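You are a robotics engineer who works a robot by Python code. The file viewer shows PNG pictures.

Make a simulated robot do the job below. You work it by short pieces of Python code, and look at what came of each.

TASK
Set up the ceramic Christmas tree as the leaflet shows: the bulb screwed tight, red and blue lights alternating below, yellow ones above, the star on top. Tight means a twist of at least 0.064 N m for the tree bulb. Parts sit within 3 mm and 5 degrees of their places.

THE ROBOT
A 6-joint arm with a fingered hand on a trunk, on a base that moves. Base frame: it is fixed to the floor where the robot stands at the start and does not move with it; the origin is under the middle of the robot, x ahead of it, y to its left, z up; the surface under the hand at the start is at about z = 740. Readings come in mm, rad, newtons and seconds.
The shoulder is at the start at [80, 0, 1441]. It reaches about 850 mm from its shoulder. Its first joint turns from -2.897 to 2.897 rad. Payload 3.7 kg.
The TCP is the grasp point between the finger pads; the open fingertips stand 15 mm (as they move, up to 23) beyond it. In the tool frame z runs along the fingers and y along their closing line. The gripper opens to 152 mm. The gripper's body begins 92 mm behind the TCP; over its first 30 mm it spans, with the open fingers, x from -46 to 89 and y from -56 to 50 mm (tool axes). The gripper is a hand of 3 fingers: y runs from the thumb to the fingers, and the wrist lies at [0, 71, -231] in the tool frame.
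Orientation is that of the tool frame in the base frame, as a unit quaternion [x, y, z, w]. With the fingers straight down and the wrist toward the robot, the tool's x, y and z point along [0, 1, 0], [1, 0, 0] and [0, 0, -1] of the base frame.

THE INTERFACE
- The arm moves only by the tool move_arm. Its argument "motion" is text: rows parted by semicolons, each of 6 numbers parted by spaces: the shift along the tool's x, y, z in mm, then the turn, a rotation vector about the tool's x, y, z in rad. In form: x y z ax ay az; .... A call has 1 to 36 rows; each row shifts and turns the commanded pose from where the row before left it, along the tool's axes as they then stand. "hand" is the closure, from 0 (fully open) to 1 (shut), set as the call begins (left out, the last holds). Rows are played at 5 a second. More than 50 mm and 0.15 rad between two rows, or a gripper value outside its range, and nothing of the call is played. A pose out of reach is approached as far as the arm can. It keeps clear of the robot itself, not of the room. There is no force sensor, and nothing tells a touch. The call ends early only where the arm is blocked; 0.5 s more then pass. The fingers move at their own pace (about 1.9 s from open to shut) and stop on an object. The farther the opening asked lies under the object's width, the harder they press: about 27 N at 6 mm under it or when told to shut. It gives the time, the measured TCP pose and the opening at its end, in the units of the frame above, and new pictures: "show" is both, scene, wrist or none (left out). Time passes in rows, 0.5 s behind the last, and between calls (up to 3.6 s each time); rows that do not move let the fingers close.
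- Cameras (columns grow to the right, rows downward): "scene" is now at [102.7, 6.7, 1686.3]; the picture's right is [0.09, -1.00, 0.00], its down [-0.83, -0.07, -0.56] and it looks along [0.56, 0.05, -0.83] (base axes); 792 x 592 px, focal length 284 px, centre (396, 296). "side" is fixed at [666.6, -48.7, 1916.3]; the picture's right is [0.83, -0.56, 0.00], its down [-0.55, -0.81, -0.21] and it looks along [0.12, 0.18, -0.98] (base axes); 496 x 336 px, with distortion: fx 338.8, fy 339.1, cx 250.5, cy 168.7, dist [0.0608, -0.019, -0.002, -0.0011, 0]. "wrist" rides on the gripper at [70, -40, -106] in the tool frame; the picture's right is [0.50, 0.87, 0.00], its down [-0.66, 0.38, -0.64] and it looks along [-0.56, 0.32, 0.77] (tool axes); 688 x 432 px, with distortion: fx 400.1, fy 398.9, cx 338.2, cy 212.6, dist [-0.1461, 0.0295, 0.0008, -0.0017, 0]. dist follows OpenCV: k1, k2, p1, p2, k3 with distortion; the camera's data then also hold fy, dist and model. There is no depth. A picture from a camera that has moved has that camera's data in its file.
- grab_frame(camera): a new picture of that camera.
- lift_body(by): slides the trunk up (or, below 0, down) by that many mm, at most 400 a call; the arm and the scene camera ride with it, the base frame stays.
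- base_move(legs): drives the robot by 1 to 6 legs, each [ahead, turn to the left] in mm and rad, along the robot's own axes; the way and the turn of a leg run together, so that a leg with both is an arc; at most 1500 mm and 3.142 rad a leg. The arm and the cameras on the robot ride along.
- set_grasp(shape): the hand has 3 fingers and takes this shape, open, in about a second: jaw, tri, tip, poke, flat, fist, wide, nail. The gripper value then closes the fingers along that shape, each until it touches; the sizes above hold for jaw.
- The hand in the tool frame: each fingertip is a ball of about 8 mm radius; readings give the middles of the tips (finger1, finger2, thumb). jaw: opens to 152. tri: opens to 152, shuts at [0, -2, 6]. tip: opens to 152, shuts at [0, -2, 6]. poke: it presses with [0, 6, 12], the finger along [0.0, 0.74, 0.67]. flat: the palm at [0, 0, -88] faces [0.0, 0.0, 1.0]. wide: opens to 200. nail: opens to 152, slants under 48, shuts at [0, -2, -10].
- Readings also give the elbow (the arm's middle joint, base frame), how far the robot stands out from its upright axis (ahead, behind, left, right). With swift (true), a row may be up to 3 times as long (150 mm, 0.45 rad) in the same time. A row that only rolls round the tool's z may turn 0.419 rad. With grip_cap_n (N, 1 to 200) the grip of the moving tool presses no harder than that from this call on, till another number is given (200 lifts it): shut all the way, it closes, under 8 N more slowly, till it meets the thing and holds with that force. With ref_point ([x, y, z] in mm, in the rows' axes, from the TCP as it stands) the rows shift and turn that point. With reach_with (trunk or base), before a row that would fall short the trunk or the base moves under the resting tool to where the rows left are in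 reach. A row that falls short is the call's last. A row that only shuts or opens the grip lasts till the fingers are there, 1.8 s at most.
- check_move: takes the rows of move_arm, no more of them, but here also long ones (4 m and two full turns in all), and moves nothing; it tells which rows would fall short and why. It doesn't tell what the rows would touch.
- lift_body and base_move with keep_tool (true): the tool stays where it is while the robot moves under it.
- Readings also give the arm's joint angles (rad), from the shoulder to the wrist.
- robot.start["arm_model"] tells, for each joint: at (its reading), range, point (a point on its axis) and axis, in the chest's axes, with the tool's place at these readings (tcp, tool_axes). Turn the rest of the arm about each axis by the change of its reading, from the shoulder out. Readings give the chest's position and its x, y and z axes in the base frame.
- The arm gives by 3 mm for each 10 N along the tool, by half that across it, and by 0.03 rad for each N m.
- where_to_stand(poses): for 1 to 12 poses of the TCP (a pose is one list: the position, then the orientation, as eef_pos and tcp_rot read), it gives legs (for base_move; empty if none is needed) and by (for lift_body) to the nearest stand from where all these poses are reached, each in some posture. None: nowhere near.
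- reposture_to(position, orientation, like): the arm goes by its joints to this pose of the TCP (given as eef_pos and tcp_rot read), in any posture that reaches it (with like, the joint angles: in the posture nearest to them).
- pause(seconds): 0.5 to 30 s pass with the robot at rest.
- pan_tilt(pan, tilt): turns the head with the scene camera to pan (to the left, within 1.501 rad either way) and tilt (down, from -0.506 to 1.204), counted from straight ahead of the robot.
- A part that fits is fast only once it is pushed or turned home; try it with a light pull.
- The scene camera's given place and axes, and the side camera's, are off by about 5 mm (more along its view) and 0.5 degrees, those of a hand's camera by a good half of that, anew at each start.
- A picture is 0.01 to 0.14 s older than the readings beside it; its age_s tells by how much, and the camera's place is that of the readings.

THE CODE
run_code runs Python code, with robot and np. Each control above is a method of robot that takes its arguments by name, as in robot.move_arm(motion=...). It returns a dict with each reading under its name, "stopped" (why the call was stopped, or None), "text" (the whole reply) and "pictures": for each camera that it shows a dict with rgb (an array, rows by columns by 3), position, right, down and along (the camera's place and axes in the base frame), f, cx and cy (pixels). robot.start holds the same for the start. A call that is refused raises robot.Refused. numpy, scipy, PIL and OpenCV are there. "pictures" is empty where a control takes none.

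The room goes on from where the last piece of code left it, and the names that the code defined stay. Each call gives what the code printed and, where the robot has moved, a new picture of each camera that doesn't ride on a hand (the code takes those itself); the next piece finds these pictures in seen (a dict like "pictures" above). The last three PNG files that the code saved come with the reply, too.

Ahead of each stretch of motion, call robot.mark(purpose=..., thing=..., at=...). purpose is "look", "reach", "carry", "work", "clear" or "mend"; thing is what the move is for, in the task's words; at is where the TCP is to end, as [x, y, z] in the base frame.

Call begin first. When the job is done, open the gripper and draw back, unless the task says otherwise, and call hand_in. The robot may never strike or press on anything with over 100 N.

Request:
begin()

```text
The code runs in /workdir/runs/start0.
time: 0.0
eef_pos: [478.9, 360.4, 1090.0]
tcp_rot: [0.707, 0.707, 0.0, 0.0]
finger_gap: 151.7
shape: jaw
fingertips: [[73.6, 42.3, 5.6], [-73.1, 41.2, 5.9], [-0.9, -84.6, 5.9]]
joint angles: [-0.654, 1.353, 0.0, 0.04, 0.435, -1.946, 0.7]
elbow: [347.8, 205.6, 1400.7]
trunk travel left (down, up): [-801.0, 39.0]
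robot x, y, heading: [-0.9, 1.0, 0.003]
stands out: [612.0, 268.0, 456.0, 304.0]
chest position: [0.1, 0.1, 1441.1]
chest axes: [[1.0, 0.0, 0.0], [0.0, 1.0, -0.0001], [0.0, 0.0001, 1.0]]
head pan, tilt: [0.089, 0.979]
at 0 s; pictures: scene, side
```

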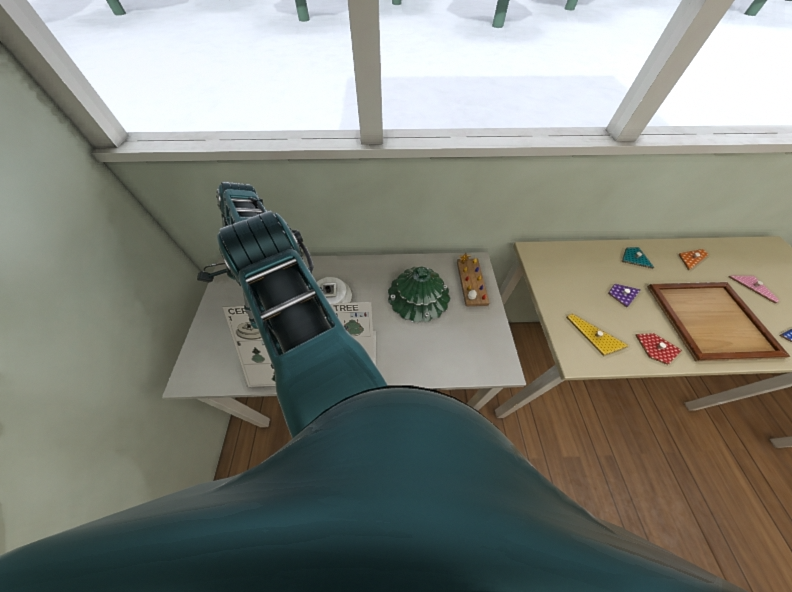

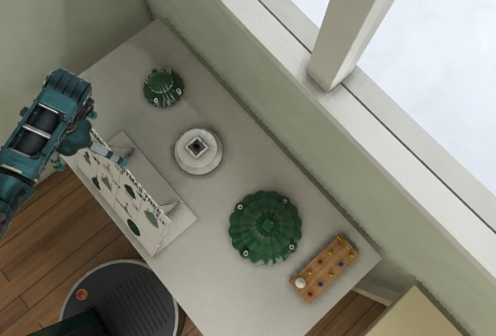

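```python
from PIL import Image
import cv2, json
print({k:(v if k!='pictures' else None) for k,v in robot.start.items()})
def save(rgb,name,box=None,s=1):
    im=Image.fromarray(rgb)
    if box: im=im.crop(box)
    if s!=1: im=im.resize((int(im.width*s),int(im.height*s)),Image.LANCZOS)
    im.save(name)
r=robot.grab_frame(camera='wrist')
print({k:(v if k!='pictures' else None) for k,v in r.items()})
w=r['pictures']['wrist']
print({k:v for k,v in w.items() if k!='rgb'})
save(w['rgb'],'w.png',s=2)
P=robot.start['pictures']
for c in P: print(c,{k:v for k,v in P[c].items() if k!='rgb'})
save(P['scene']['rgb'],'sc.png',(200,230,520,400),4)
save(P['side']['rgb'],'si.png',(50,30,400,336),4)
```

```text
{'stopped': None, 'text': 'time: 0.0\neef_pos: [478.9, 360.4, 1090.0]\ntcp_rot: [0.707, 0.707, 0.0, 0.0]\nfinger_gap: 151.7\nshape: jaw\nfingertips: [[73.6, 42.3, 5.6], [-73.1, 41.2, 5.9], [-0.9, -84.6, 5.9]]\njoint angles: [-0.654, 1.353, 0.0, 0.04, 0.435, -1.946, 0.7]\nelbow: [347.8, 205.6, 1400.7]\ntrunk travel left (down, up): [-801.0, 39.0]\nrobot x, y, heading: [-0.9, 1.0, 0.003]\nstands out: [612.0, 268.0, 456.0, 304.0]\nchest position: [0.1, 0.1, 1441.1]\nchest axes: [[1.0, 0.0, 0.0], [0.0, 1.0, -0.0001], [0.0, 0.0001, 1.0]]\nhead pan, tilt: [0.089, 0.979]', 'time': 0.0, 'eef_pos': [478.9, 360.4, 1090.0], 'tcp_rot': [0.707, 0.707, 0.0, 0.0], 'finger_gap': 151.7, 'shape': 'jaw', 'fingertips': [[73.6, 42.3, 5.6], [-73.1, 41.2, 5.9], [-0.9, -84.6, 5.9]], 'joint angles': [-0.654, 1.353, 0.0, 0.04, 0.435, -1.946, 0.7], 'elbow': [347.8, 205.6, 1400.7], 'trunk travel left (down, up)': [-801.0, 39.0], 'robot x, y, heading': [-0.9, 1.0, 0.003], 'stands out': [612.0, 268.0, 456.0, 304.0], 'chest position': [0.1, 0.1, 1441.1], 'chest axes': [[1.0, 0.0, 0.0], [0.0, 1.0, -0.0001], [0.0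, 0.0001, 1.0]], 'head pan, tilt': [0.089, 0.979], 'pictures': None, 'arm_model': {'at': [-0.65485, 1.35333, 0.0, 0.03997, 0.43441, -1.94657, 0.7004], 'range': [[-2.86234, 2.86234], [-1.15192, 2.16421], [0.0, 0.0], [0.03491, 2.56563], [-2.86234, 2.86234], [-2.00713, 0.95993], [-3.00197, 3.00197]], 'point': [[79.9, -0.2, 98.3], [79.9, -0.2, 0.1], [159.2, 60.7, -22.0], [350.3, 207.4, -39.3], [410.8, 253.8, -88.6], [549.7, 360.5, -119.9], [504.7, 360.5, -173.5]], 'axis': [[0.0, 0.0001, -1.0], [0.609, -0.7932, -0.0001], [0.0, 0.0, 0.0], [0.609, -0.7932, -0.0001], [0.7807, 0.5995, -0.1764], [0.4936, -0.7647, -0.4143], [-0.643, -0.0001, -0.7658]], 'slides': [False, False, False, False, False, False, False], 'tcp': [478.9, 360.5, -350.5], 'tool_axes': [[0.0, 1.0, -0.0001], [1.0, 0.0, -0.0003], [-0.0003, -0.0001, -1.0]]}}
{'stopped': None, 'text': 'taken', 'taken': '', 'pictures': None}
{'position': array([ 438.6,  430.3, 1196.4]), 'right': array([ 8.662e-01,  4.997e-01, -8.000e-04]), 'down': array([ 0.3825, -0.662 ,  0.6445]), 'along': array([ 0.3215, -0.5586, -0.7646]), 'f': 400.1, 'cx': 338.2, 'cy': 212.6, 'fy': 398.9, 'dist': array([-0.1461,  0.0295,  0.0008, -0.0017,  0.    ]), 'model': 'radial', 'age_s': 0.019}
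scene {'position': array([ 102.7,    6.7, 1686.3]), 'right': array([ 8.91e-02, -9.96e-01,  1.00e-04]), 'down': array([-0.827 , -0.0741, -0.5573]), 'along': array([ 0.5551,  0.0496, -0.8303]), 'f': 284.4, 'cx': 396.0, 'cy': 296.0, 'age_s': 0.028}
wrist {'position': array([ 438.6,  430.3, 1196.4]), 'right': array([ 8.662e-01,  4.997e-01, -8.000e-04]), 'down': array([ 0.3825, -0.662 ,  0.6445]), 'along': array([ 0.3215, -0.5586, -0.7646]), 'f': 400.1, 'cx': 338.2, 'cy': 212.6, 'fy': 398.9, 'dist': array([-0.1461,  0.0295,  0.0008, -0.0017,  0.    ]), 'model': 'radial', 'age_s': 0.019}
side {'position': array([ 666.6,  -48.7, 1916.3]), 'right': array([ 0.8279, -0.5609,  0.    ]), 'down': array([-0.5479, -0.8087, -0.2138]), 'along': array([ 0.1199,  0.177 , -0.9769]), 'f': 338.8, 'cx': 250.5, 'cy': 168.7, 'fy': 339.1, 'dist': array([ 0.0608, -0.019 , -0.002 , -0.0011,  0.    ]), 'model': 'radial', 'age_s': 0.07}
at 0 s; pictures: w.png, sc.png, si.png
```

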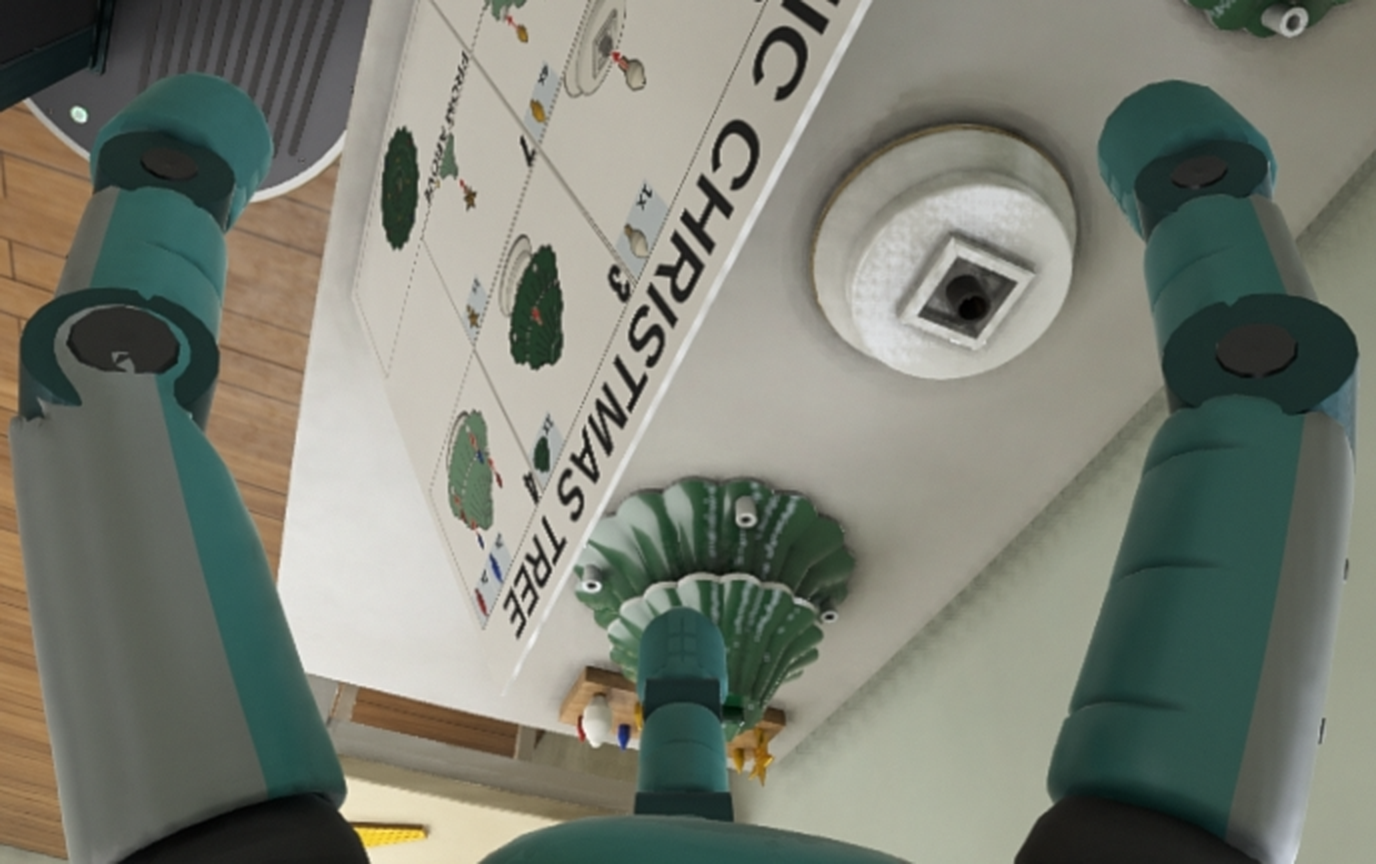

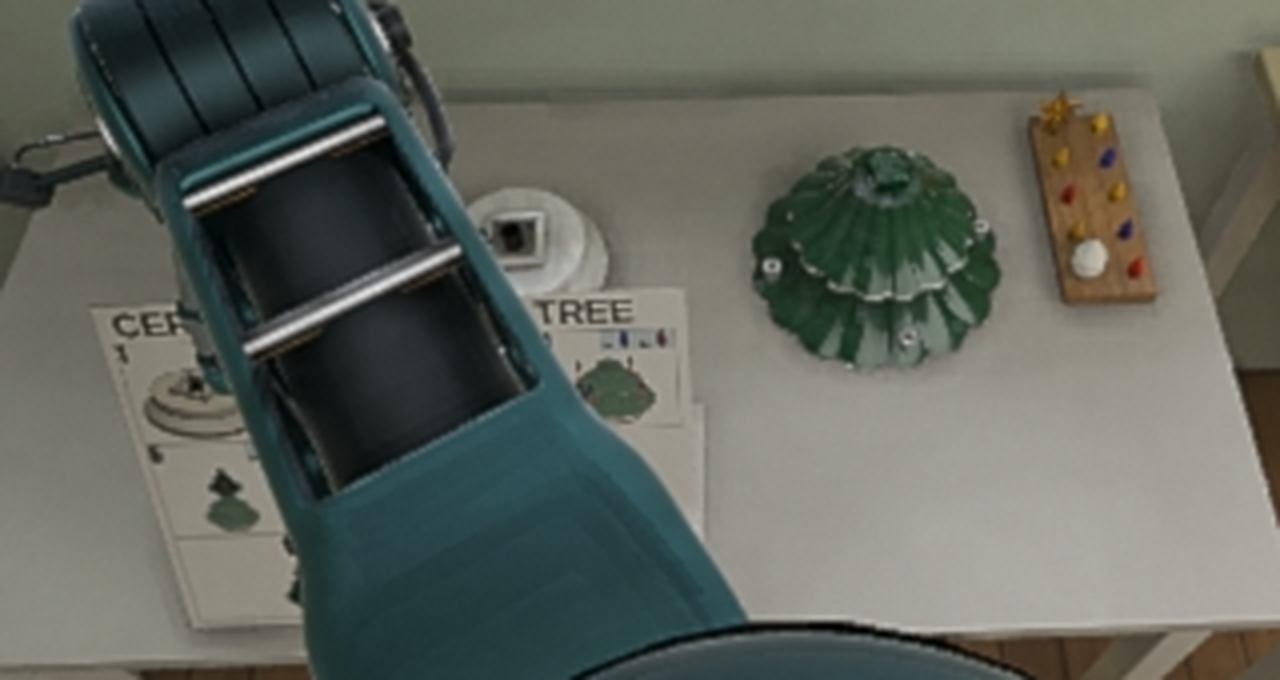

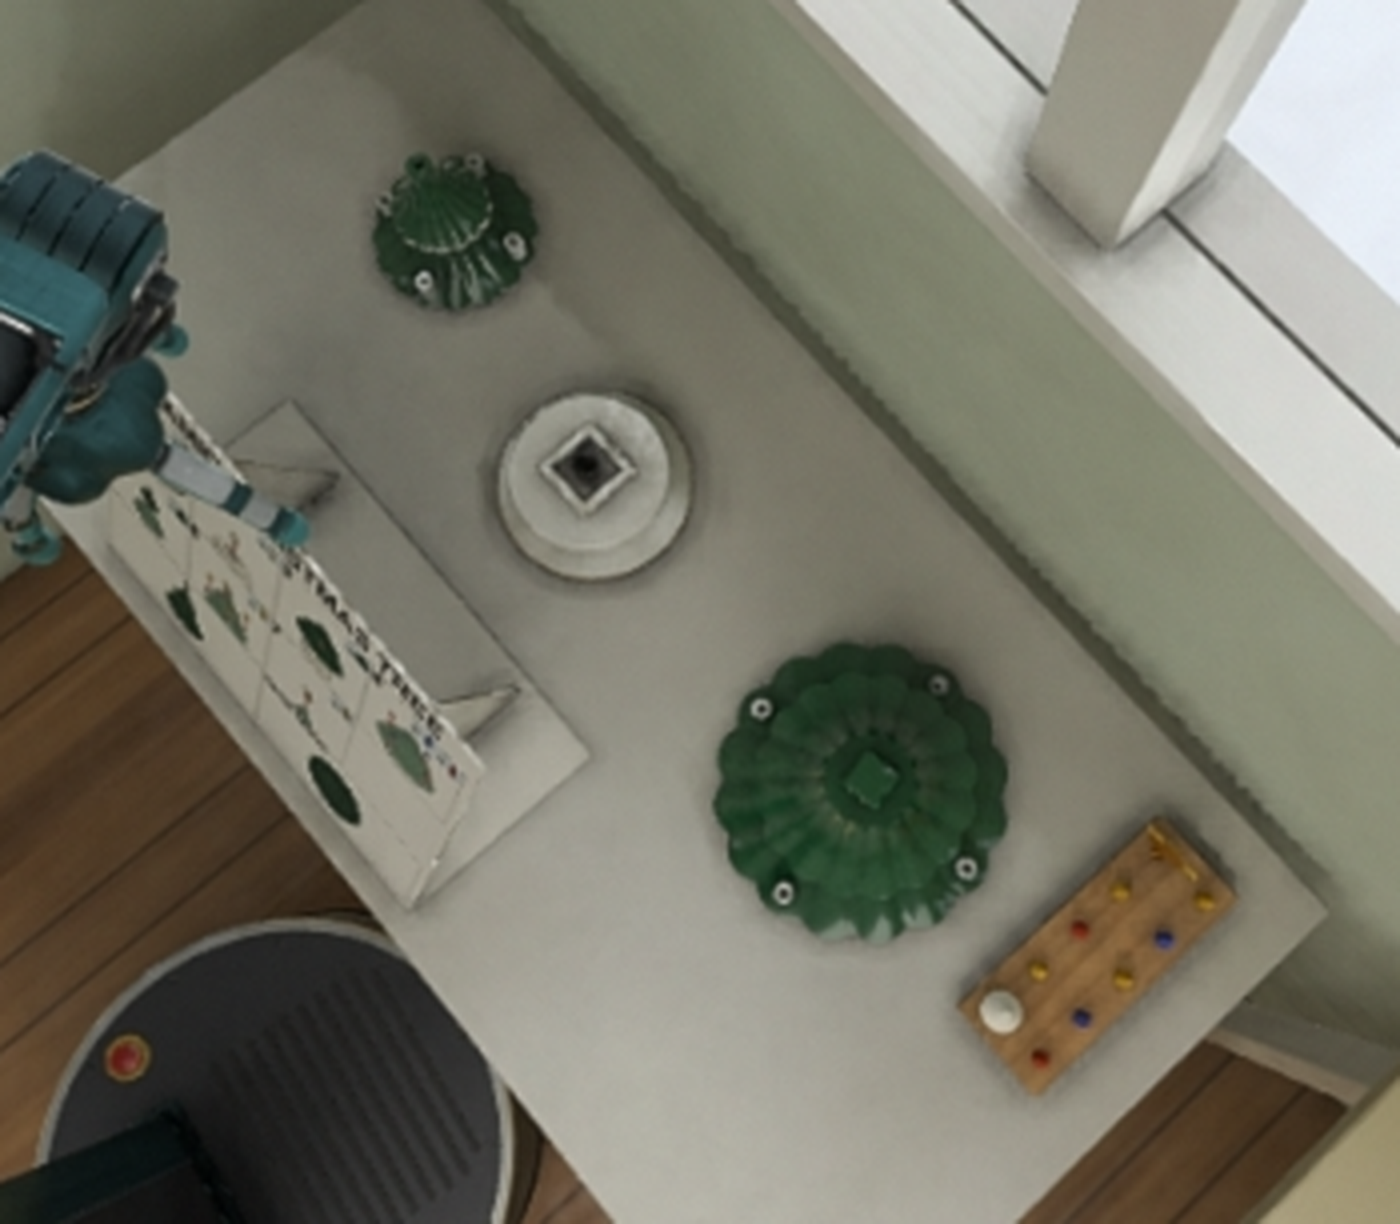

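```python
from scipy.spatial.transform import Rotation as Rot
np.set_printoptions(precision=2,suppress=True,linewidth=160)
def KD(p):
    K=np.array([[p['f'],0,p['cx']],[0,p.get('fy',p['f']),p['cy']],[0,0,1.]])
    return K,np.array(p.get('dist',np.zeros(5)),float)
def Rc(p):
    M=np.array([p['right'],p['down'],p['along']],float).T
    u,s,vt=np.linalg.svd(M); return u@vt
def ray(p,uv):
    K,D=KD(p)
    n=cv2.undistortPointsIter(np.array([[uv]],float),K,D,None,None,(3,50,1e-9))[0,0]
    d=Rc(p)@np.array([n[0],n[1],1]); return np.array(p['position'],float),d/np.linalg.norm(d)
def onz(p,uv,z):
    o,d=ray(p,uv); return o+d*(z-o[2])/d[2]
def proj(p,X):
    X=np.atleast_2d(np.array(X,float)); K,D=KD(p)
    c=(X-np.array(p['position']))@Rc(p)
    uv,_=cv2.projectPoints(c,np.zeros(3),np.zeros(3),K,D); return uv[:,0]
def tri(*obs):
    A=np.zeros((3,3));b=np.zeros(3);rs=[]
    for p,uv in obs:
        o,d=ray(p,uv);M=np.eye(3)-np.outer(d,d);A+=M;b+=M@o;rs.append((o,M))
    X=np.linalg.solve(A,b); return X,np.array([np.linalg.norm(M@(X-o)) for o,M in rs])
S0=P['scene'];D0=P['side'];W0=w
sc=lambda u,v:(200+(u+.5)/4-.5,230+(v+.5)/4-.5)
si=lambda u,v:(50+(u+.5)/4-.5,30+(v+.5)/4-.5)
w2=lambda u,v:((u+.5)/2-.5,(v+.5)/2-.5)
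print('base collar',tri((S0,sc(517,238)),(D0,si(588,468)),(W0,w2(968,292))))
print('tier top',tri((S0,sc(885,165)),(D0,si(872,778))))
print('bulb',tri((S0,sc(1089,257)),(D0,si(1001,1012)),(W0,w2(597,720))))
print('sock1',tri((S0,sc(771,266)),(D0,si(761,709)),(W0,w2(746,518))))
print('sock2',tri((S0,sc(908,339)),(D0,si(784,892)),(W0,w2(592,583))))
print('sock3',tri((S0,sc(981,226)),(D0,si(966,868))))
print('sock4',tri((W0,w2(829,616)),(D0,si(939,684))))
print('table corner',tri((S0,sc(1153,90)),(D0,si(1328,912))))
print('leaf top right',tri((S0,sc(685,289)),(D0,si(484,768)),(W0,w2(503,692))))
print('rack',tri((S0,sc(1155,293)),(D0,si(1037,1095))),tri((S0,sc(1063,296)),(D0,si(958,1005))))
print('upper tier', onz(D0,si(455,232),745), onz(D0,si(420,165),850))
print('leaf', onz(D0,si(412,908),740),onz(D0,si(588,752),740),onz(D0,si(292,402),740), onz(S0,sc(195,628),740))
```

```text
base collar (array([695.07, 315.66, 810.44]), array([2.45, 1.45, 1.25]))
tier top (array([739.17, -28.23, 904.16]), array([3.92, 3.92]))
bulb (array([ 729.23, -229.79,  797.07]), array([5.4 , 5.62, 1.74]))
sock1 (array([704.61,  72.08, 780.56]), array([2.87, 3.53, 1.01]))
sock2 (array([638.65, -61.47, 776.42]), array([2.75, 4.14, 1.68]))
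sock3 (array([ 770.06, -129.04,  782.73]), array([3.14, 3.14]))
sock4 (array([838.87,   2.26, 777.41]), array([0.39, 0.39]))
table corner (array([1000.94, -326.24,  746.7 ]), array([3.65, 3.65]))
leaf top right (array([ 527.16,  116.61, 1008.12]), array([2.27, 4.07, 2.96]))
rack (array([ 716.83, -299.84,  767.49]), array([6.09, 6.09])) (array([ 703.98, -210.68,  769.7 ]), array([5.44, 5.44]))
upper tier [715.53 598.08 745.  ] [718.4  608.39 850.  ]
leaf [372.21  98.8  740.  ] [561.22 125.79 740.  ] [508.88 540.57 740.  ] [333.   516.48 740.  ]
at 0 s; pictures: none, as the robot has not moved
```

```python
TR=np.array([527,116.6,1008.]); BR=onz(D0,si(412,908),745)
BR,_=tri((D0,si(412,908)),(W0,w2(352,296)));print(BR,_)
BL=onz(S0,sc(195,628),BR[2]); TL=onz(S0,sc(91,306),1008); print(BL,TL)
def rect(p,O,ex,ey,wd,ht,s=3):
    xs,ys=np.meshgrid(np.arange(0,wd,1/s),np.arange(0,ht,1/s))
    X=O+xs[...,None]*ex+ys[...,None]*ey
    uv=proj(p,X.reshape(-1,3)).reshape(*xs.shape,2).astype(np.float32)
    return cv2.remap(p['rgb'],uv[...,0],uv[...,1],cv2.INTER_CUBIC)
ex=(TR-TL);L=np.linalg.norm(ex);ex/=L;ey=BR-TR;H=np.linalg.norm(ey);ey-=ex*(ey@ex);ey/=np.linalg.norm(ey);print(L,H)
save(rect(W0,TL-10*ex-10*ey,ex,ey,L+20,H+20),'a.png')
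save(rect(D0,TL-10*ex-10*ey,ex,ey,L+20,H+20),'b.png')
```

```text
[381.31  97.37 756.04] [4.98 4.98]
[329.1  507.84 756.04] [ 478.65  529.27 1008.  ]
415.49397643222585 291.6845078621639
at 0 s; pictures: a.png, b.png
```

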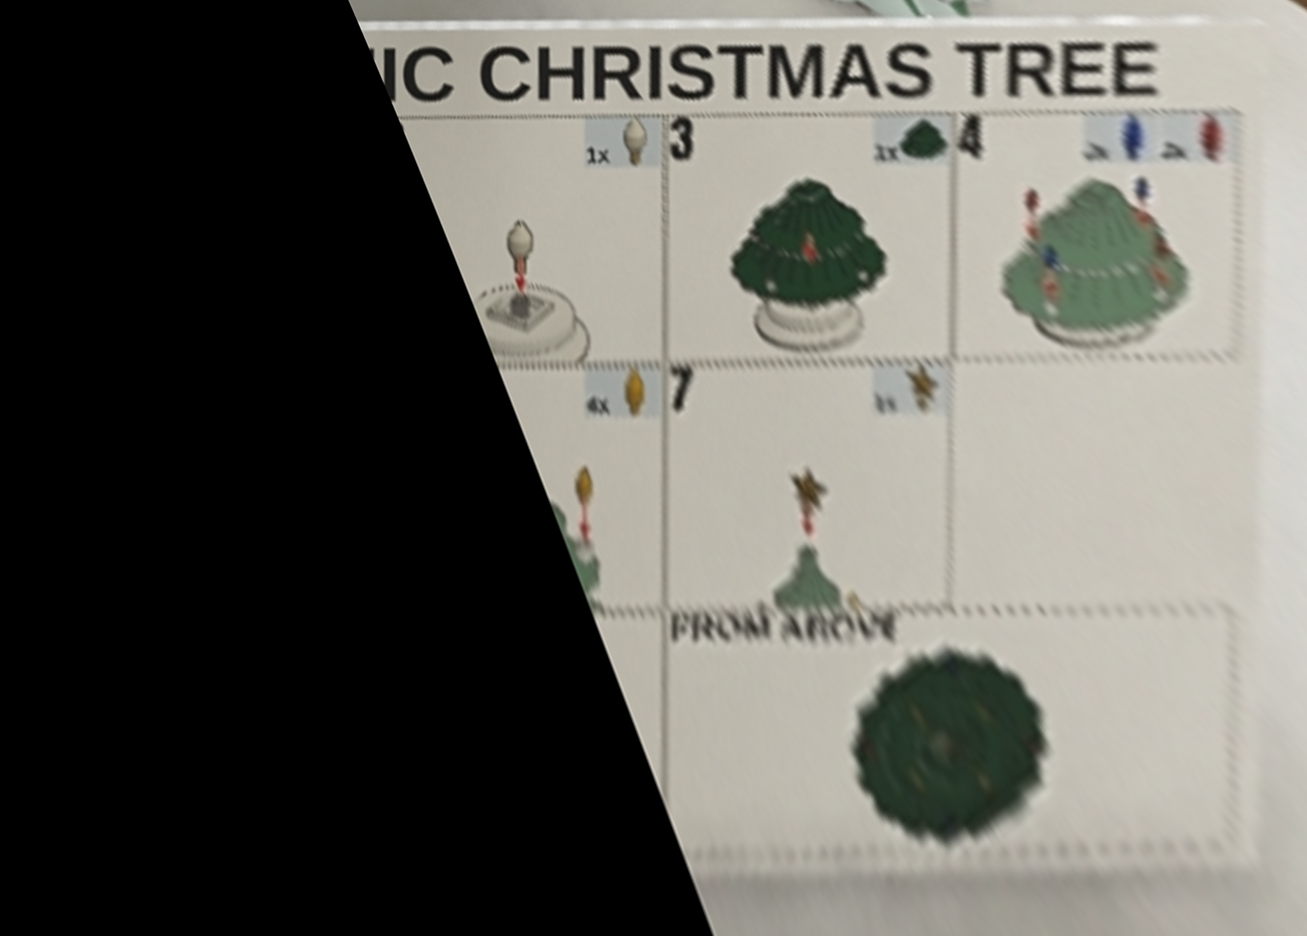

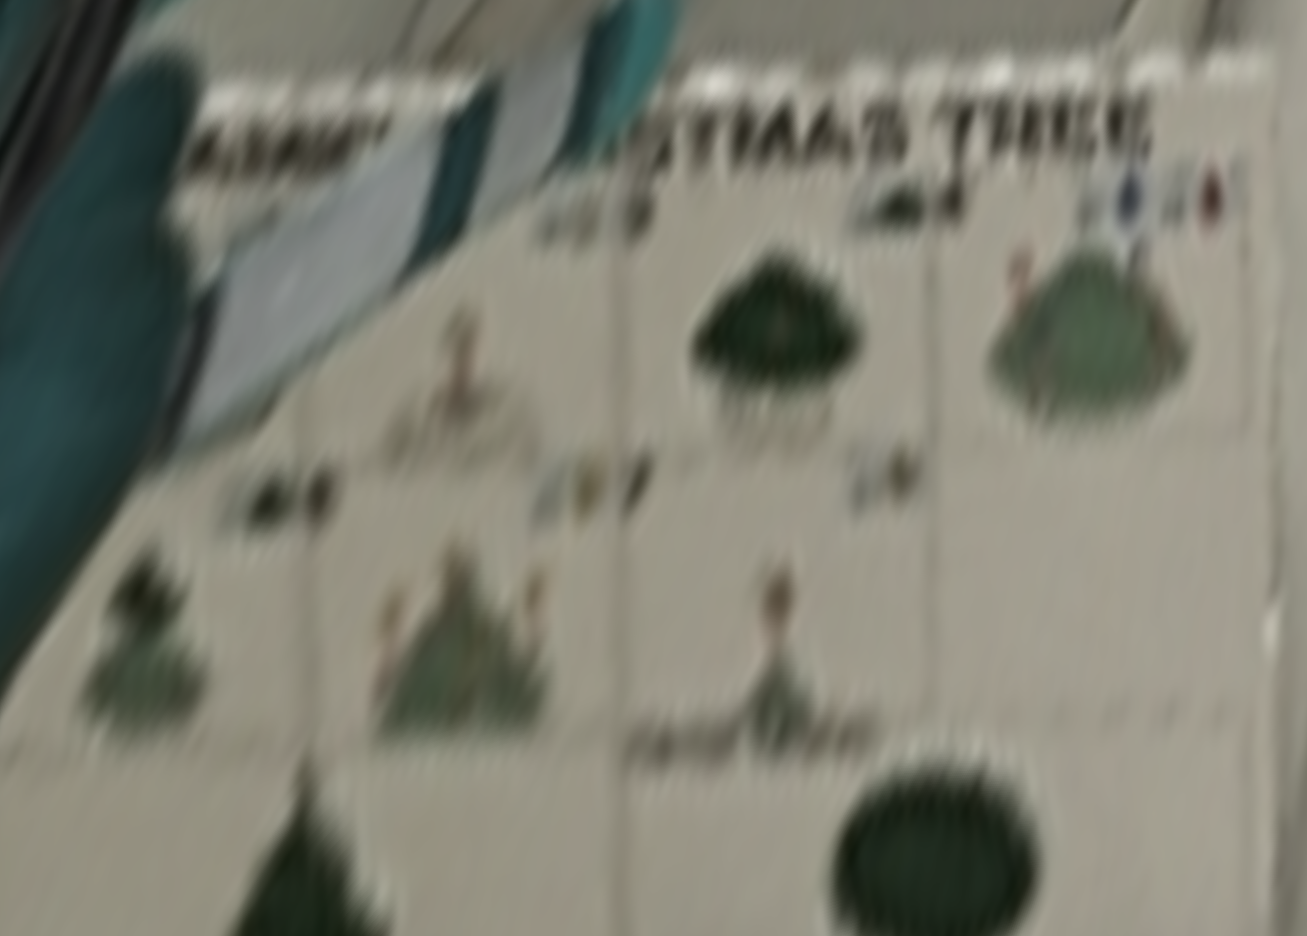

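```python
AM=robot.start['arm_model']
q0=np.array(AM['at']);PT=np.array(AM['point']);AX=np.array(AM['axis']);RG=np.array(AM['range'])
T0=np.array(AM['tcp']);TA=np.array(AM['tool_axes'])
print('table',[onz(S0,uv,740) for uv in [(163,398),(526,385),(488,252),(217,256)]])
print('table2',[onz(S0,uv,740) for uv in [(564,378),(516,242)]])
print('legs',[onz(S0,uv,0) for uv in [(265,425),(473,408),(500,415)]])
for uv in [(1001,1012),(1039,970),(1080,929),(1121,890),(1172,852),(1041,1058),(1082,1018),(1124,979),(1164,939),(1205,902)]:
    print(onz(D0,si(*uv),785))
def fk(q):
    R=np.eye(3);t=np.zeros(3);pts=[]
    for i in range(7):
        pts.append(R@PT[i]+t)
        if i==2: continue
        Ri=Rot.from_rotvec(AX[i]/np.linalg.norm(AX[i])*(q[i]-q0[i])).as_matrix()
        t=R@(PT[i]-Ri@PT[i])+t;R=R@Ri
    return R@T0+t,R@TA.T,np.array(pts)
print(fk(q0)); print(fk(np.zeros(7)))
def Rdown(yaw):
    # yaw = heading of tool y axis in base frame
    y=np.array([np.cos(yaw),np.sin(yaw),0]);z=np.array([0,0,-1.]);return np.array([np.cross(y,z),y,z]).T
def pose(p,yaw): return list(map(float,p))+list(map(float,Rot.from_matrix(Rdown(yaw)).as_quat()))
for yaw in [180,150,210]:
    y=np.radians(yaw)
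    print(yaw,robot.where_to_stand(poses=[pose([900,-240,790],y),pose([730,-230,800],y),pose([695,316,840],y),pose([800,330,860],y),pose([695,316,1100],y)])['text'])
save(D0['rgb'],'a.png',(0,200,220,336),5)
save(W0['rgb'],'b.png',(0,0,220,136),5)
```

```text
table [array([273.05, 777.34, 740.  ]), array([ 420.16, -397.26,  740.  ]), array([1008.08, -325.44,  740.  ]), array([877.  , 871.08, 740.  ])]
table2 [array([ 455.37, -528.21,  740.  ]), array([1082.03, -459.12,  740.  ])]
legs [array([318.99, 745.86,   0.  ]), array([ 509.99, -393.69,    0.  ]), array([ 485.89, -541.36,    0.  ])]
[ 727.94 -237.12  785.  ]
[ 771.68 -228.43  785.  ]
[ 817.55 -221.5   785.  ]
[ 863.06 -215.67  785.  ]
[ 915.32 -214.83  785.  ]
[ 733.85 -282.12  785.  ]
[ 778.34 -276.31  785.  ]
[ 823.59 -271.4   785.  ]
[ 868.53 -264.87  785.  ]
[ 913.22 -260.48  785.  ]
(array([ 478.9,  360.5, -350.5]), array([[ 0.,  1., -0.],
       [ 1.,  0., -0.],
       [-0., -0., -1.]]), array([[  79.9,   -0.2,   98.3],
       [  79.9,   -0.2,    0.1],
       [ 159.2,   60.7,  -22. ],
       [ 350.3,  207.4,  -39.3],
       [ 410.8,  253.8,  -88.6],
       [ 549.7,  360.5, -119.9],
       [ 504.7,  360.5, -173.5]]))
(array([ 174.06,   -0.02, -825.07]), array([[-0.  ,  0.77,  0.64],
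       [ 1.  , -0.  ,  0.  ],
       [ 0.  ,  0.64, -0.77]]), array([[  79.9 ,   -0.2 ,   98.3 ],
       [  79.89,   -0.2 ,    0.1 ],
       [  79.88,   -0.18, -102.3 ],
       [ 114.95,   -0.17, -341.28],
       [  79.88,   -0.2 , -425.02],
       [  79.97,   -0.1 , -602.95],
       [  79.99,   -0.09, -672.94]]))
180 legs: None
by: None
150 legs: None
by: None
210 legs: [[0.0, -0.244], [309.2, 0.0], [0.0, -0.279]]
by: -200.0
at 0 s; pictures: scene, side, a.png, b.png
```

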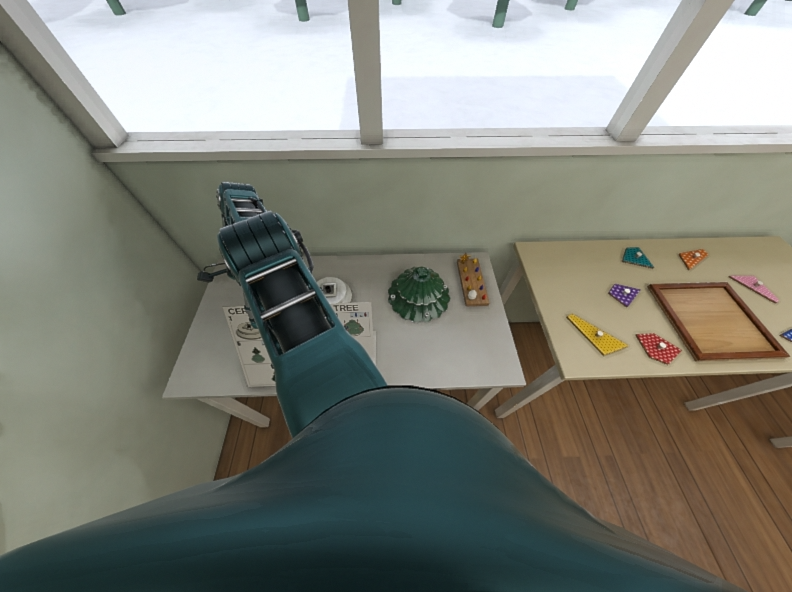

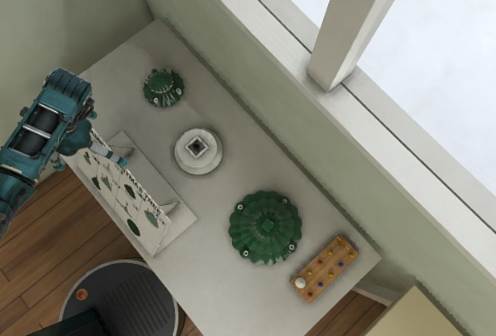

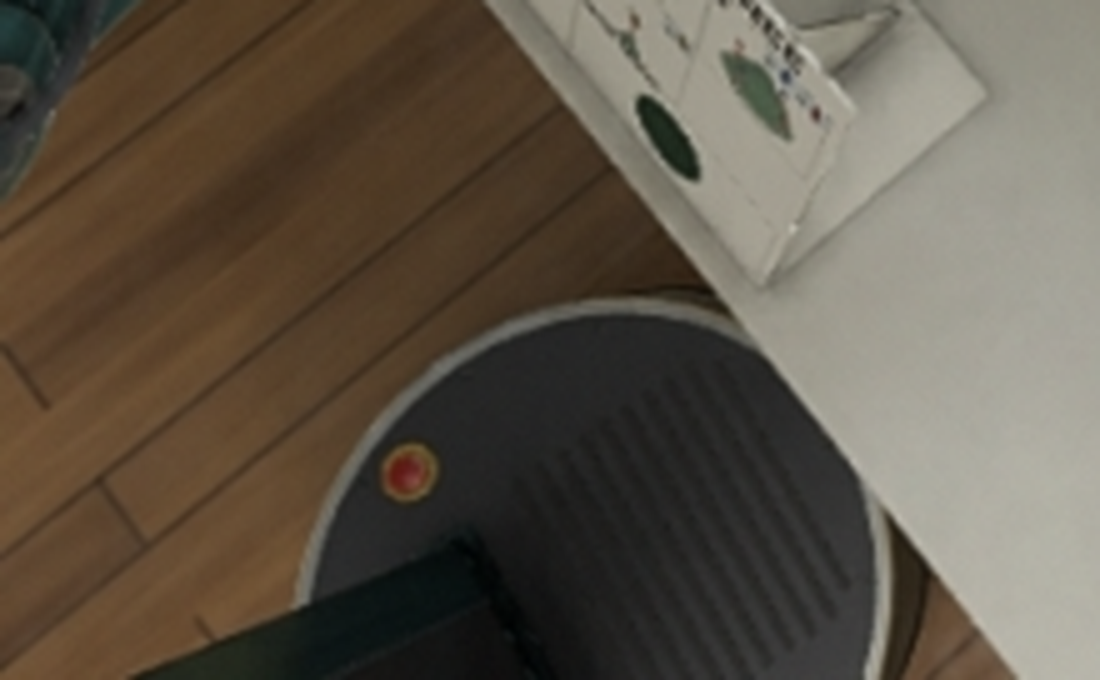

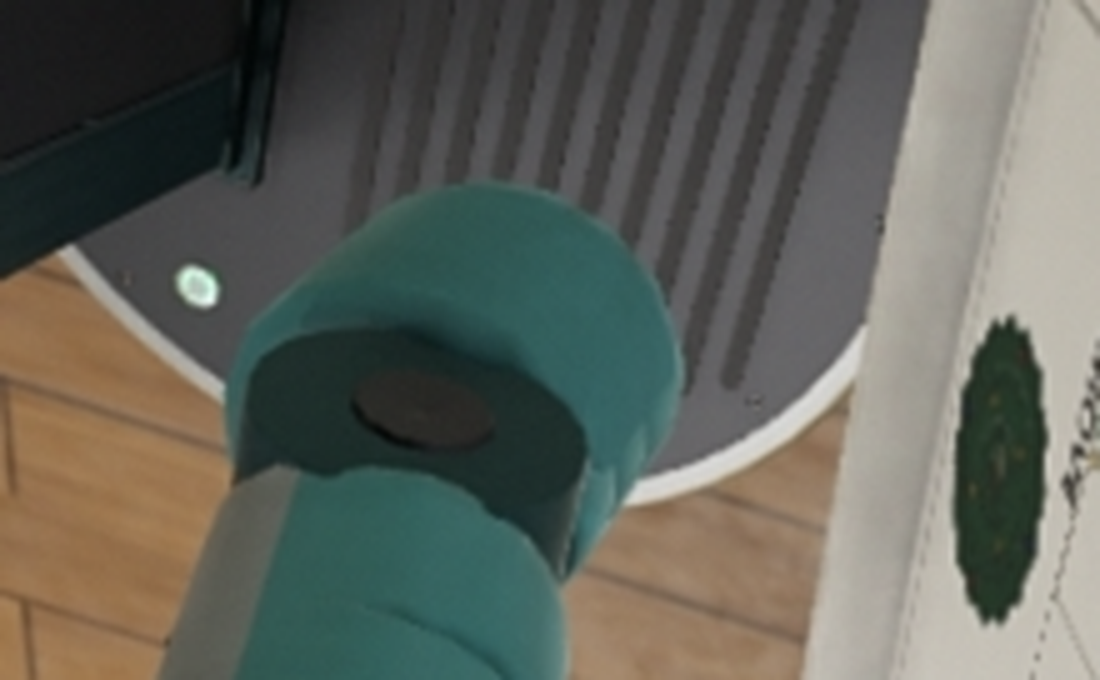

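```python
for z in (200,300): print('col corner',onz(D0,(93,308),z),'disc',onz(D0,(125,260),z),onz(D0,(178,315),z),onz(D0,(60,320),z))
print(tri((D0,(93,308)),(W0,(50,36))))
_,Rz0,Pz=fk(np.zeros(7))
SH=np.array([79.9,-0.2,0.1]); EL=np.array([35.06,-341.38]); FA=np.array([-35.0,-261.67])
WT=Rz0.T@(Pz[5]-fk(np.zeros(7))[0]); print('wrist in tool',WT)
L1=np.linalg.norm(EL);L2=np.linalg.norm(FA);a1=np.arctan2(EL[0],-EL[1]);a2=np.arctan2(FA[0],-FA[1])
def Ry(a): return Rot.from_rotvec([0,-a,0]).as_matrix()
def Rzm(a): return Rot.from_rotvec([0,0,a]).as_matrix()
print('axes at zero', [ (Rot.from_rotvec([0,0,q0[0]]).as_matrix()@AX[i]) for i in (1,3)])
def ik(p,R,stand,flip=False):
    # stand=(x,y,heading,chest z); returns q, elbow, wrist, margin
    C=np.array([stand[0],stand[1],stand[3]]);Rb=Rzm(stand[2])
    W=np.array(p)+R@WT; w=Rb.T@(W-C)-SH; Rt=Rb.T@R
    az=np.arctan2(w[1],w[0]);h=np.hypot(w[0],w[1]);d=np.linalg.norm(w)
    c=(d*d-L1*L1-L2*L2)/(2*L1*L2)
    if abs(c)>1: return None
    b=np.arccos(c); q4=b+a1-a2
    th=np.arctan2(h,-w[2]); q2=th-np.arctan2(L2*np.sin(b),L1+L2*np.cos(b))-a1
    Rf=Rzm(az)@Ry(q2+q4); M=Rf.T@Rt@Rz0.T
    e=Rot.from_matrix(M).as_euler('ZYZ')
    # M=Rz(-q5) Ry(q6) Rz(-q7)
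    q5,q6,q7=-e[0],-e[1],-e[2]
    wr=lambda a:(a+np.pi)%(2*np.pi)-np.pi
    if flip: q5,q6,q7=wr(q5+np.pi),-q6,wr(q7+np.pi)
    q=np.array([-az,q2,0,q4,q5,q6,q7])
    E=C+Rb@(SH+Rzm(az)@Ry(q2)@np.array([EL[0],0,EL[1]]))
    idx=[0,1,3,4,5,6]
    return q,E,W,min((q-RG[:,0])[idx].min(),(RG[:,1]-q)[idx].min()),d
print(ik([478.9,360.4,1090.5],Rdown(0),(0,0,0,1441)))
t=ik([500,100,900],Rdown(2),(0,0,0,1300));print(t,fk(t[0])[:2])
print(L1,L2,a1,a2)
```

```text
col corner [-105.92  122.52  200.  ] disc [120.11 228.01 200.  ] [ 202.31 -128.68  200.  ] [-252.39  162.3   200.  ]
col corner [-60.91 112.54 300.  ] disc [151.95 211.88 300.  ] [ 229.37 -124.02  300.  ] [-198.85  150.    300.  ]
(array([101.34,  79.23, 600.92]), array([24.55, 24.55]))
wrist in tool [  -0.02   70.73 -230.62]
axes at zero [array([-0., -1., -0.]), array([-0., -1., -0.])]
(array([-0.65,  1.18,  0.  ,  0.44,  0.49, -2.15,  0.81]), array([ 341.  ,  200.23, 1344.04]), array([ 549.63,  360.38, 1321.12]), np.float64(-0.13985094540886944), np.float64(604.1998589709848))
(array([-0.4 ,  0.48,  0.  ,  1.69, -0.78, -2.  , -2.  ]), array([ 252.86,   72.63, 1012.79]), array([ 470.58,  164.32, 1130.62]), np.float64(0.010322210846653412), np.float64(456.5340189632529)) (array([ 500.11,  100.06, -400.  ]), array([[-0.91, -0.42,  0.  ],
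       [-0.42,  0.91,  0.  ],
       [-0.  , -0.  , -1.  ]]))
343.17562267736906 264.0003577649091 0.10234199325757236 -0.13296704647158192
at 0 s; pictures: none, as the robot has not moved
```

```python
TRl=np.array([527,115,1008.]);TLl=np.array([476,532,1008.]);BRl=np.array([376,98,745.]);BLl=np.array([325,515,745.])
uu,vv=np.meshgrid(np.linspace(0,1,22),np.linspace(0,1,15))
LEAF=((TRl*(1-uu[...,None])+TLl*uu[...,None])*(1-vv[...,None])+(BRl*(1-uu[...,None])+BLl*uu[...,None])*vv[...,None]).reshape(-1,3)
def segd(Pts,a,b):
    t=np.clip((Pts-a)@(b-a)/((b-a)@(b-a)),0,1);return np.linalg.norm(Pts-a-t[:,None]*(b-a),axis=1).min()
def clear(p,R,stand,res,obs=LEAF):
    q,E,W,m,d=res;S=np.array([stand[0],stand[1],stand[3]])+Rzm(stand[2])@SH
    palm=np.array(p)+R@np.array([0,0,-115.])
    return min(segd(obs,S,E)-65,segd(obs,E,W)-55,segd(obs,W,palm)-55,segd(obs,palm,np.array(p))-30)
def okyaws(p,stand,cmin=15):
    out=[]
    for y in range(-180,180,15):
        R=Rdown(np.radians(y));r=ik(p,R,stand)
        if r is None or r[3]<0.04 or r[4]>600: continue
        if clear(p,R,stand,r)<cmin: continue
        out.append(y)
    return out
TREE=np.array([695,316.])
tasks={'bulbpick':[729,-232,800],'far':[913,-260,785],'far2':[868,-265,785],'star':[915,-215,795],'screw':[695,316,845],'tier':[738,-29,895],'tierup':[695,316,1040],
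 'l0':[800,316,850],'l90':[695,421,850],'l180':[590,316,850],'l270':[695,211,850],'up':[716,600,860],'y':[640,316,990],'top':[695,316,1130]}
print(list(tasks))
for sx,sy in [(330,-100),(380,-150),(380,-50),(380,30),(430,-150),(430,-50),(300,0)]:
    for cz in (1200,1270,1340,1410):
        st=(sx-80,sy,0,cz)
        print((sx,sy,cz),[len(okyaws(p,st)) for p in tasks.values()])
```

```text
['bulbpick', 'far', 'far2', 'star', 'screw', 'tier', 'tierup', 'l0', 'l90', 'l180', 'l270', 'up', 'y', 'top']
(330, -100, 1200) [9, 6, 12, 8, 0, 1, 0, 1, 0, 0, 2, 0, 0, 0]
(330, -100, 1270) [11, 2, 8, 5, 2, 6, 7, 3, 1, 0, 3, 0, 0, 4]
(330, -100, 1340) [14, 0, 4, 0, 8, 9, 10, 0, 0, 4, 9, 0, 10, 7]
(330, -100, 1410) [16, 0, 0, 0, 4, 13, 14, 0, 0, 6, 13, 0, 12, 9]
(380, -150, 1200) [8, 14, 12, 14, 0, 0, 4, 2, 0, 0, 4, 0, 0, 1]
(380, -150, 1270) [10, 10, 16, 10, 3, 5, 8, 3, 0, 0, 6, 0, 0, 5]
(380, -150, 1340) [12, 6, 11, 8, 8, 9, 10, 0, 0, 3, 10, 0, 11, 7]
(380, -150, 1410) [17, 0, 4, 0, 2, 12, 13, 0, 0, 5, 13, 0, 14, 10]
(380, -50, 1200) [8, 10, 14, 12, 0, 0, 0, 1, 0, 0, 2, 0, 0, 0]
(380, -50, 1270) [11, 7, 11, 9, 0, 5, 0, 4, 2, 0, 1, 0, 0, 0]
(380, -50, 1340) [14, 2, 7, 5, 5, 9, 5, 8, 8, 0, 4, 0, 0, 0]
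(380, -50, 1410) [23, 0, 0, 0, 12, 12, 8, 4, 2, 9, 15, 0, 9, 5]
(380, 30, 1200) [8, 6, 10, 9, 0, 0, 0, 0, 0, 0, 0, 0, 0, 0]
(380, 30, 1270) [10, 2, 8, 6, 0, 5, 0, 1, 0, 0, 0, 0, 0, 0]
(380, 30, 1340) [15, 0, 2, 0, 0, 8, 0, 6, 6, 0, 0, 0, 0, 0]
(380, 30, 1410) [14, 0, 0, 0, 18, 11, 7, 10, 11, 2, 8, 0, 9, 0]
(430, -150, 1200) [6, 12, 10, 10, 5, 0, 0, 4, 0, 0, 3, 0, 0, 0]
(430, -150, 1270) [10, 16, 12, 14, 6, 4, 6, 6, 3, 0, 5, 0, 0, 0]
(430, -150, 1340) [12, 12, 16, 14, 8, 8, 10, 4, 0, 4, 7, 0, 9, 4]
(430, -150, 1410) [16, 6, 10, 8, 6, 11, 12, 0, 0, 5, 17, 0, 12, 8]
(430, -50, 1200) [7, 12, 11, 12, 0, 0, 0, 1, 0, 0, 2, 0, 0, 0]
(430, -50, 1270) [10, 13, 15, 15, 0, 4, 0, 5, 3, 0, 3, 0, 0, 0]
(430, -50, 1340) [12, 8, 12, 10, 0, 8, 1, 8, 5, 0, 4, 0, 0, 0]
(430, -50, 1410) [16, 0, 6, 4, 16, 11, 8, 8, 6, 6, 14, 0, 10, 2]
(300, 0, 1200) [10, 0, 4, 0, 0, 3, 0, 0, 0, 0, 0, 0, 0, 0]
(300, 0, 1270) [14, 0, 0, 0, 0, 7, 0, 2, 2, 0, 0, 0, 0, 0]
(300, 0, 1340) [14, 0, 0, 0, 6, 11, 7, 4, 6, 0, 0, 0, 8, 0]
(300, 0, 1410) [8, 0, 0, 0, 9, 14, 10, 0, 0, 10, 17, 0, 10, 6]
at 0 s; pictures: none, as the robot has not moved
```

```python
cs=np.array([onz(W0,w2(*uv),812) for uv in [(951,233),(1036,274),(983,352),(901,314)]]);print(cs,cs.mean(0))
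for i in range(4):
    d=cs[(i+1)%4]-cs[i];print(np.linalg.norm(d),np.degrees(np.arctan2(d[1],d[0])))
def socket_ok(r,z,ph,st):
    p=[TREE[0]+r*np.cos(np.radians(ph)),TREE[1]+r*np.sin(np.radians(ph)),z];o=[]
    for nm,y in (('T',ph+180),('1',ph-60)):
        R=Rdown(np.radians(y));ok=True
        for dz in (0,60):
            pp=np.array(p)+[0,0,dz];rr=ik(pp,R,st)
            if rr is None or rr[3]<0.04 or rr[4]>602 or clear(pp,R,st,rr)<10: ok=False
        if ok:o.append(nm)
    return ''.join(o) or '-'
for sx,sy in [(410,-90),(430,-70),(450,-60),(470,-50),(450,-20)]:
    for cz in (1340,1370,1400,1430,1470):
        st=(sx-80,sy,0,cz)
        print((sx,sy,cz),[len(okyaws(tasks[k],st)) for k in ('bulbpick','far','far2','star','screw','tier','tierup','top')],[socket_ok(105,860,ph,st) for ph in (0,90,180,270)],[socket_ok(55,1000,ph,st) for ph in (45,135,225,315)])
save(S0['rgb'],'a.png',(440,350,600,450),7)
```

```text
[[659.61 339.8  812.  ]
 [718.63 346.54 812.  ]
 [729.52 290.82 812.  ]
 [669.13 285.74 812.  ]] [694.22 315.73 812.  ]
59.39797167957989 6.516797087027429
56.770858317457396 -78.93464631713248
60.610328287851004 -175.19269449508238
54.884251971554114 99.9814129334729
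(410, -90, 1340) [13, 8, 12, 10, 6, 9, 6, 0] ['T1', 'T', '-', '-'] ['-', '-', '-', '1']
(410, -90, 1370) [14, 5, 9, 8, 10, 10, 8, 3] ['T', 'T', '-', '1'] ['-', '-', '-', '1']
(410, -90, 1400) [15, 0, 8, 4, 11, 11, 9, 5] ['-', '-', '-', '1'] ['-', 'T', '-', '1']
(410, -90, 1430) [21, 0, 4, 0, 9, 12, 10, 6] ['-', '-', '-', '1'] ['-', 'T', '-', '1']
(410, -90, 1470) [19, 0, 0, 0, 5, 14, 12, 8] ['-', '-', '-', '1'] ['-', 'T', '1', '1']
(430, -70, 1340) [12, 9, 13, 11, 2, 8, 3, 0] ['T1', 'T', '-', '-'] ['-', '-', '-', '1']
(430, -70, 1370) [14, 8, 11, 9, 11, 8, 6, 0] ['T1', 'T', '-', '1'] ['-', '-', '-', '1']
(430, -70, 1400) [16, 4, 10, 6, 15, 10, 8, 2] ['T', 'T', '-', '1'] ['-', '-', '-', '1']
(430, -70, 1430) [18, 0, 6, 2, 12, 11, 9, 5] ['T', 'T', '-', '1'] ['-', 'T', '-', '1']
(430, -70, 1470) [21, 0, 0, 0, 9, 14, 11, 7] ['-', '-', 'T', '1'] ['-', 'T', '1', '1']
(450, -60, 1340) [12, 11, 15, 13, 0, 7, 1, 0] ['1', '-', '-', '-'] ['-', '-', '-', '-']
(450, -60, 1370) [14, 10, 12, 11, 7, 8, 6, 0] ['T1', 'T', '-', '1'] ['-', '-', '-', '1']
(450, -60, 1400) [15, 6, 10, 8, 18, 11, 7, 0] ['T1', 'T', '-', '1'] ['-', '-', '-', '1']
(450, -60, 1430) [18, 0, 7, 5, 14, 11, 9, 4] ['T', 'T', '-', '1'] ['-', 'T', '-', '1']
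(450, -60, 1470) [23, 0, 0, 0, 11, 13, 10, 6] ['-', '-', 'T', '1'] ['T', 'T', '-', '1']
(470, -50, 1340) [12, 12, 17, 15, 0, 8, 0, 0] ['1', '-', '-', '-'] ['-', '-', '-', '-']
(470, -50, 1370) [13, 10, 14, 12, 5, 9, 4, 0] ['T1', 'T', '-', '1'] ['-', '-', '-', '1']
(470, -50, 1400) [15, 7, 12, 10, 15, 10, 8, 0] ['T1', 'T', '-', '1'] ['-', '-', '-', '1']
(470, -50, 1430) [17, 4, 8, 8, 18, 11, 8, 2] ['T1', 'T', '-', '1'] ['T', '-', '-', '1']
(470, -50, 1470) [24, 0, 3, 0, 13, 13, 10, 5] ['T', 'T', 'T', '1'] ['T', 'T', '-', '1']
(450, -20, 1340) [13, 9, 12, 12, 0, 8, 0, 0] ['1', '-', '-', '-'] ['-', '-', '-', '-']
(450, -20, 1370) [14, 6, 10, 10, 0, 10, 1, 0] ['1', '-', '-', '-'] ['-', '-', '-', '-']
(450, -20, 1400) [16, 3, 8, 8, 9, 10, 6, 0] ['T1', 'T', '-', '1'] ['-', '-', '-', '1']
(450, -20, 1430) [22, 0, 4, 4, 21, 12, 8, 0] ['T1', 'T', '-', '1'] ['-', '-', '-', '1']
(450, -20, 1470) [18, 0, 0, 0, 16, 13, 8, 4] ['T', 'T', '-', '1'] ['-', 'T', '-', '1']
at 0 s; pictures: a.png
```

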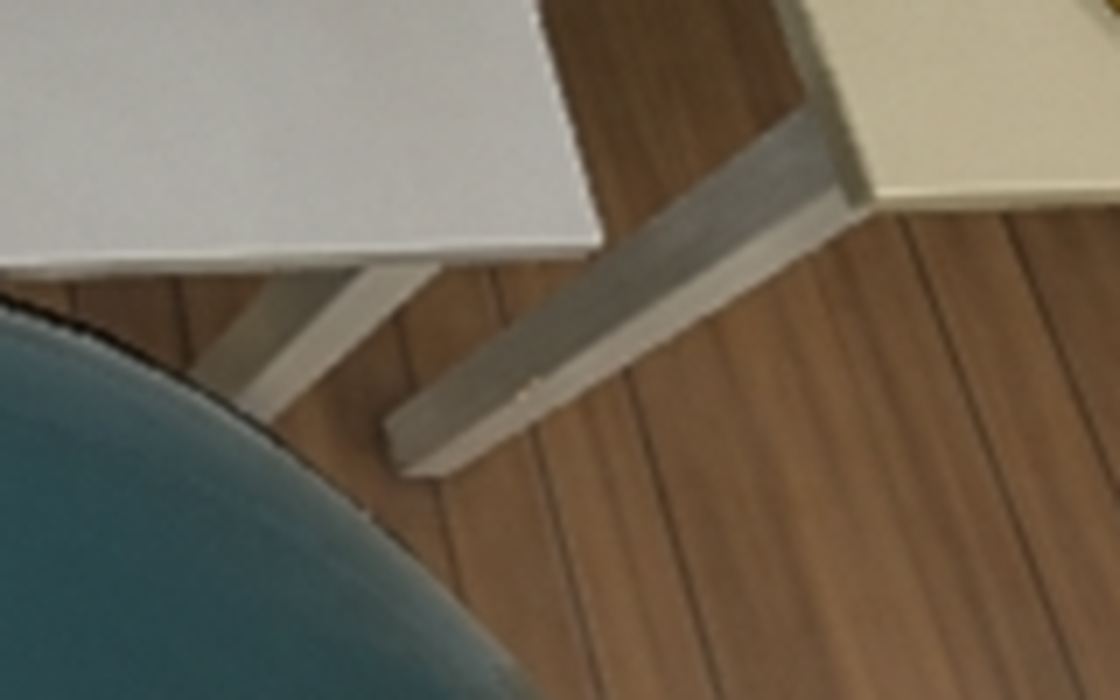

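```python
z7=lambda u,v:(440+(u+.5)/7-.5,350+(v+.5)/7-.5)
for nm,uvs in (('backleft',[(275,270),(190,370)]),('frontleft',[(360,265),(232,400)]),('frontright',[(445,262),(270,422)])):
    for uv in uvs:
        o,d=ray(S0,z7(*uv)); print(nm,[ (o+d*(x-o[0])/d[0]).round() for x in (430,450,480,500)])
print('corner',onz(S0,z7(600,243),740))
save(S0['rgb'],'a.png',(150,370,300,450),7)
```

```text
backleft [array([ 430., -270.,  630.]), array([ 450., -287.,  565.]), array([ 480., -312.,  468.]), array([ 500., -329.,  404.])]
backleft [array([ 430., -269.,  417.]), array([ 450., -286.,  339.]), array([ 480., -311.,  223.]), array([ 500., -328.,  145.])]
frontleft [array([ 430., -308.,  651.]), array([ 450., -327.,  587.]), array([ 480., -356.,  492.]), array([ 500., -376.,  429.])]
frontleft [array([ 430., -309.,  354.]), array([ 450., -328.,  272.]), array([ 480., -357.,  150.]), array([ 500., -376.,   69.])]
frontright [array([ 430., -346.,  668.]), array([ 450., -368.,  605.]), array([ 480., -400.,  512.]), array([ 500., -422.,  450.])]
frontright [array([ 430., -344.,  306.]), array([ 450., -366.,  222.]), array([ 480., -398.,   95.]), array([ 500., -419.,   11.])]
corner [ 422.35 -395.29  740.  ]
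at 0 s; pictures: a.png
```

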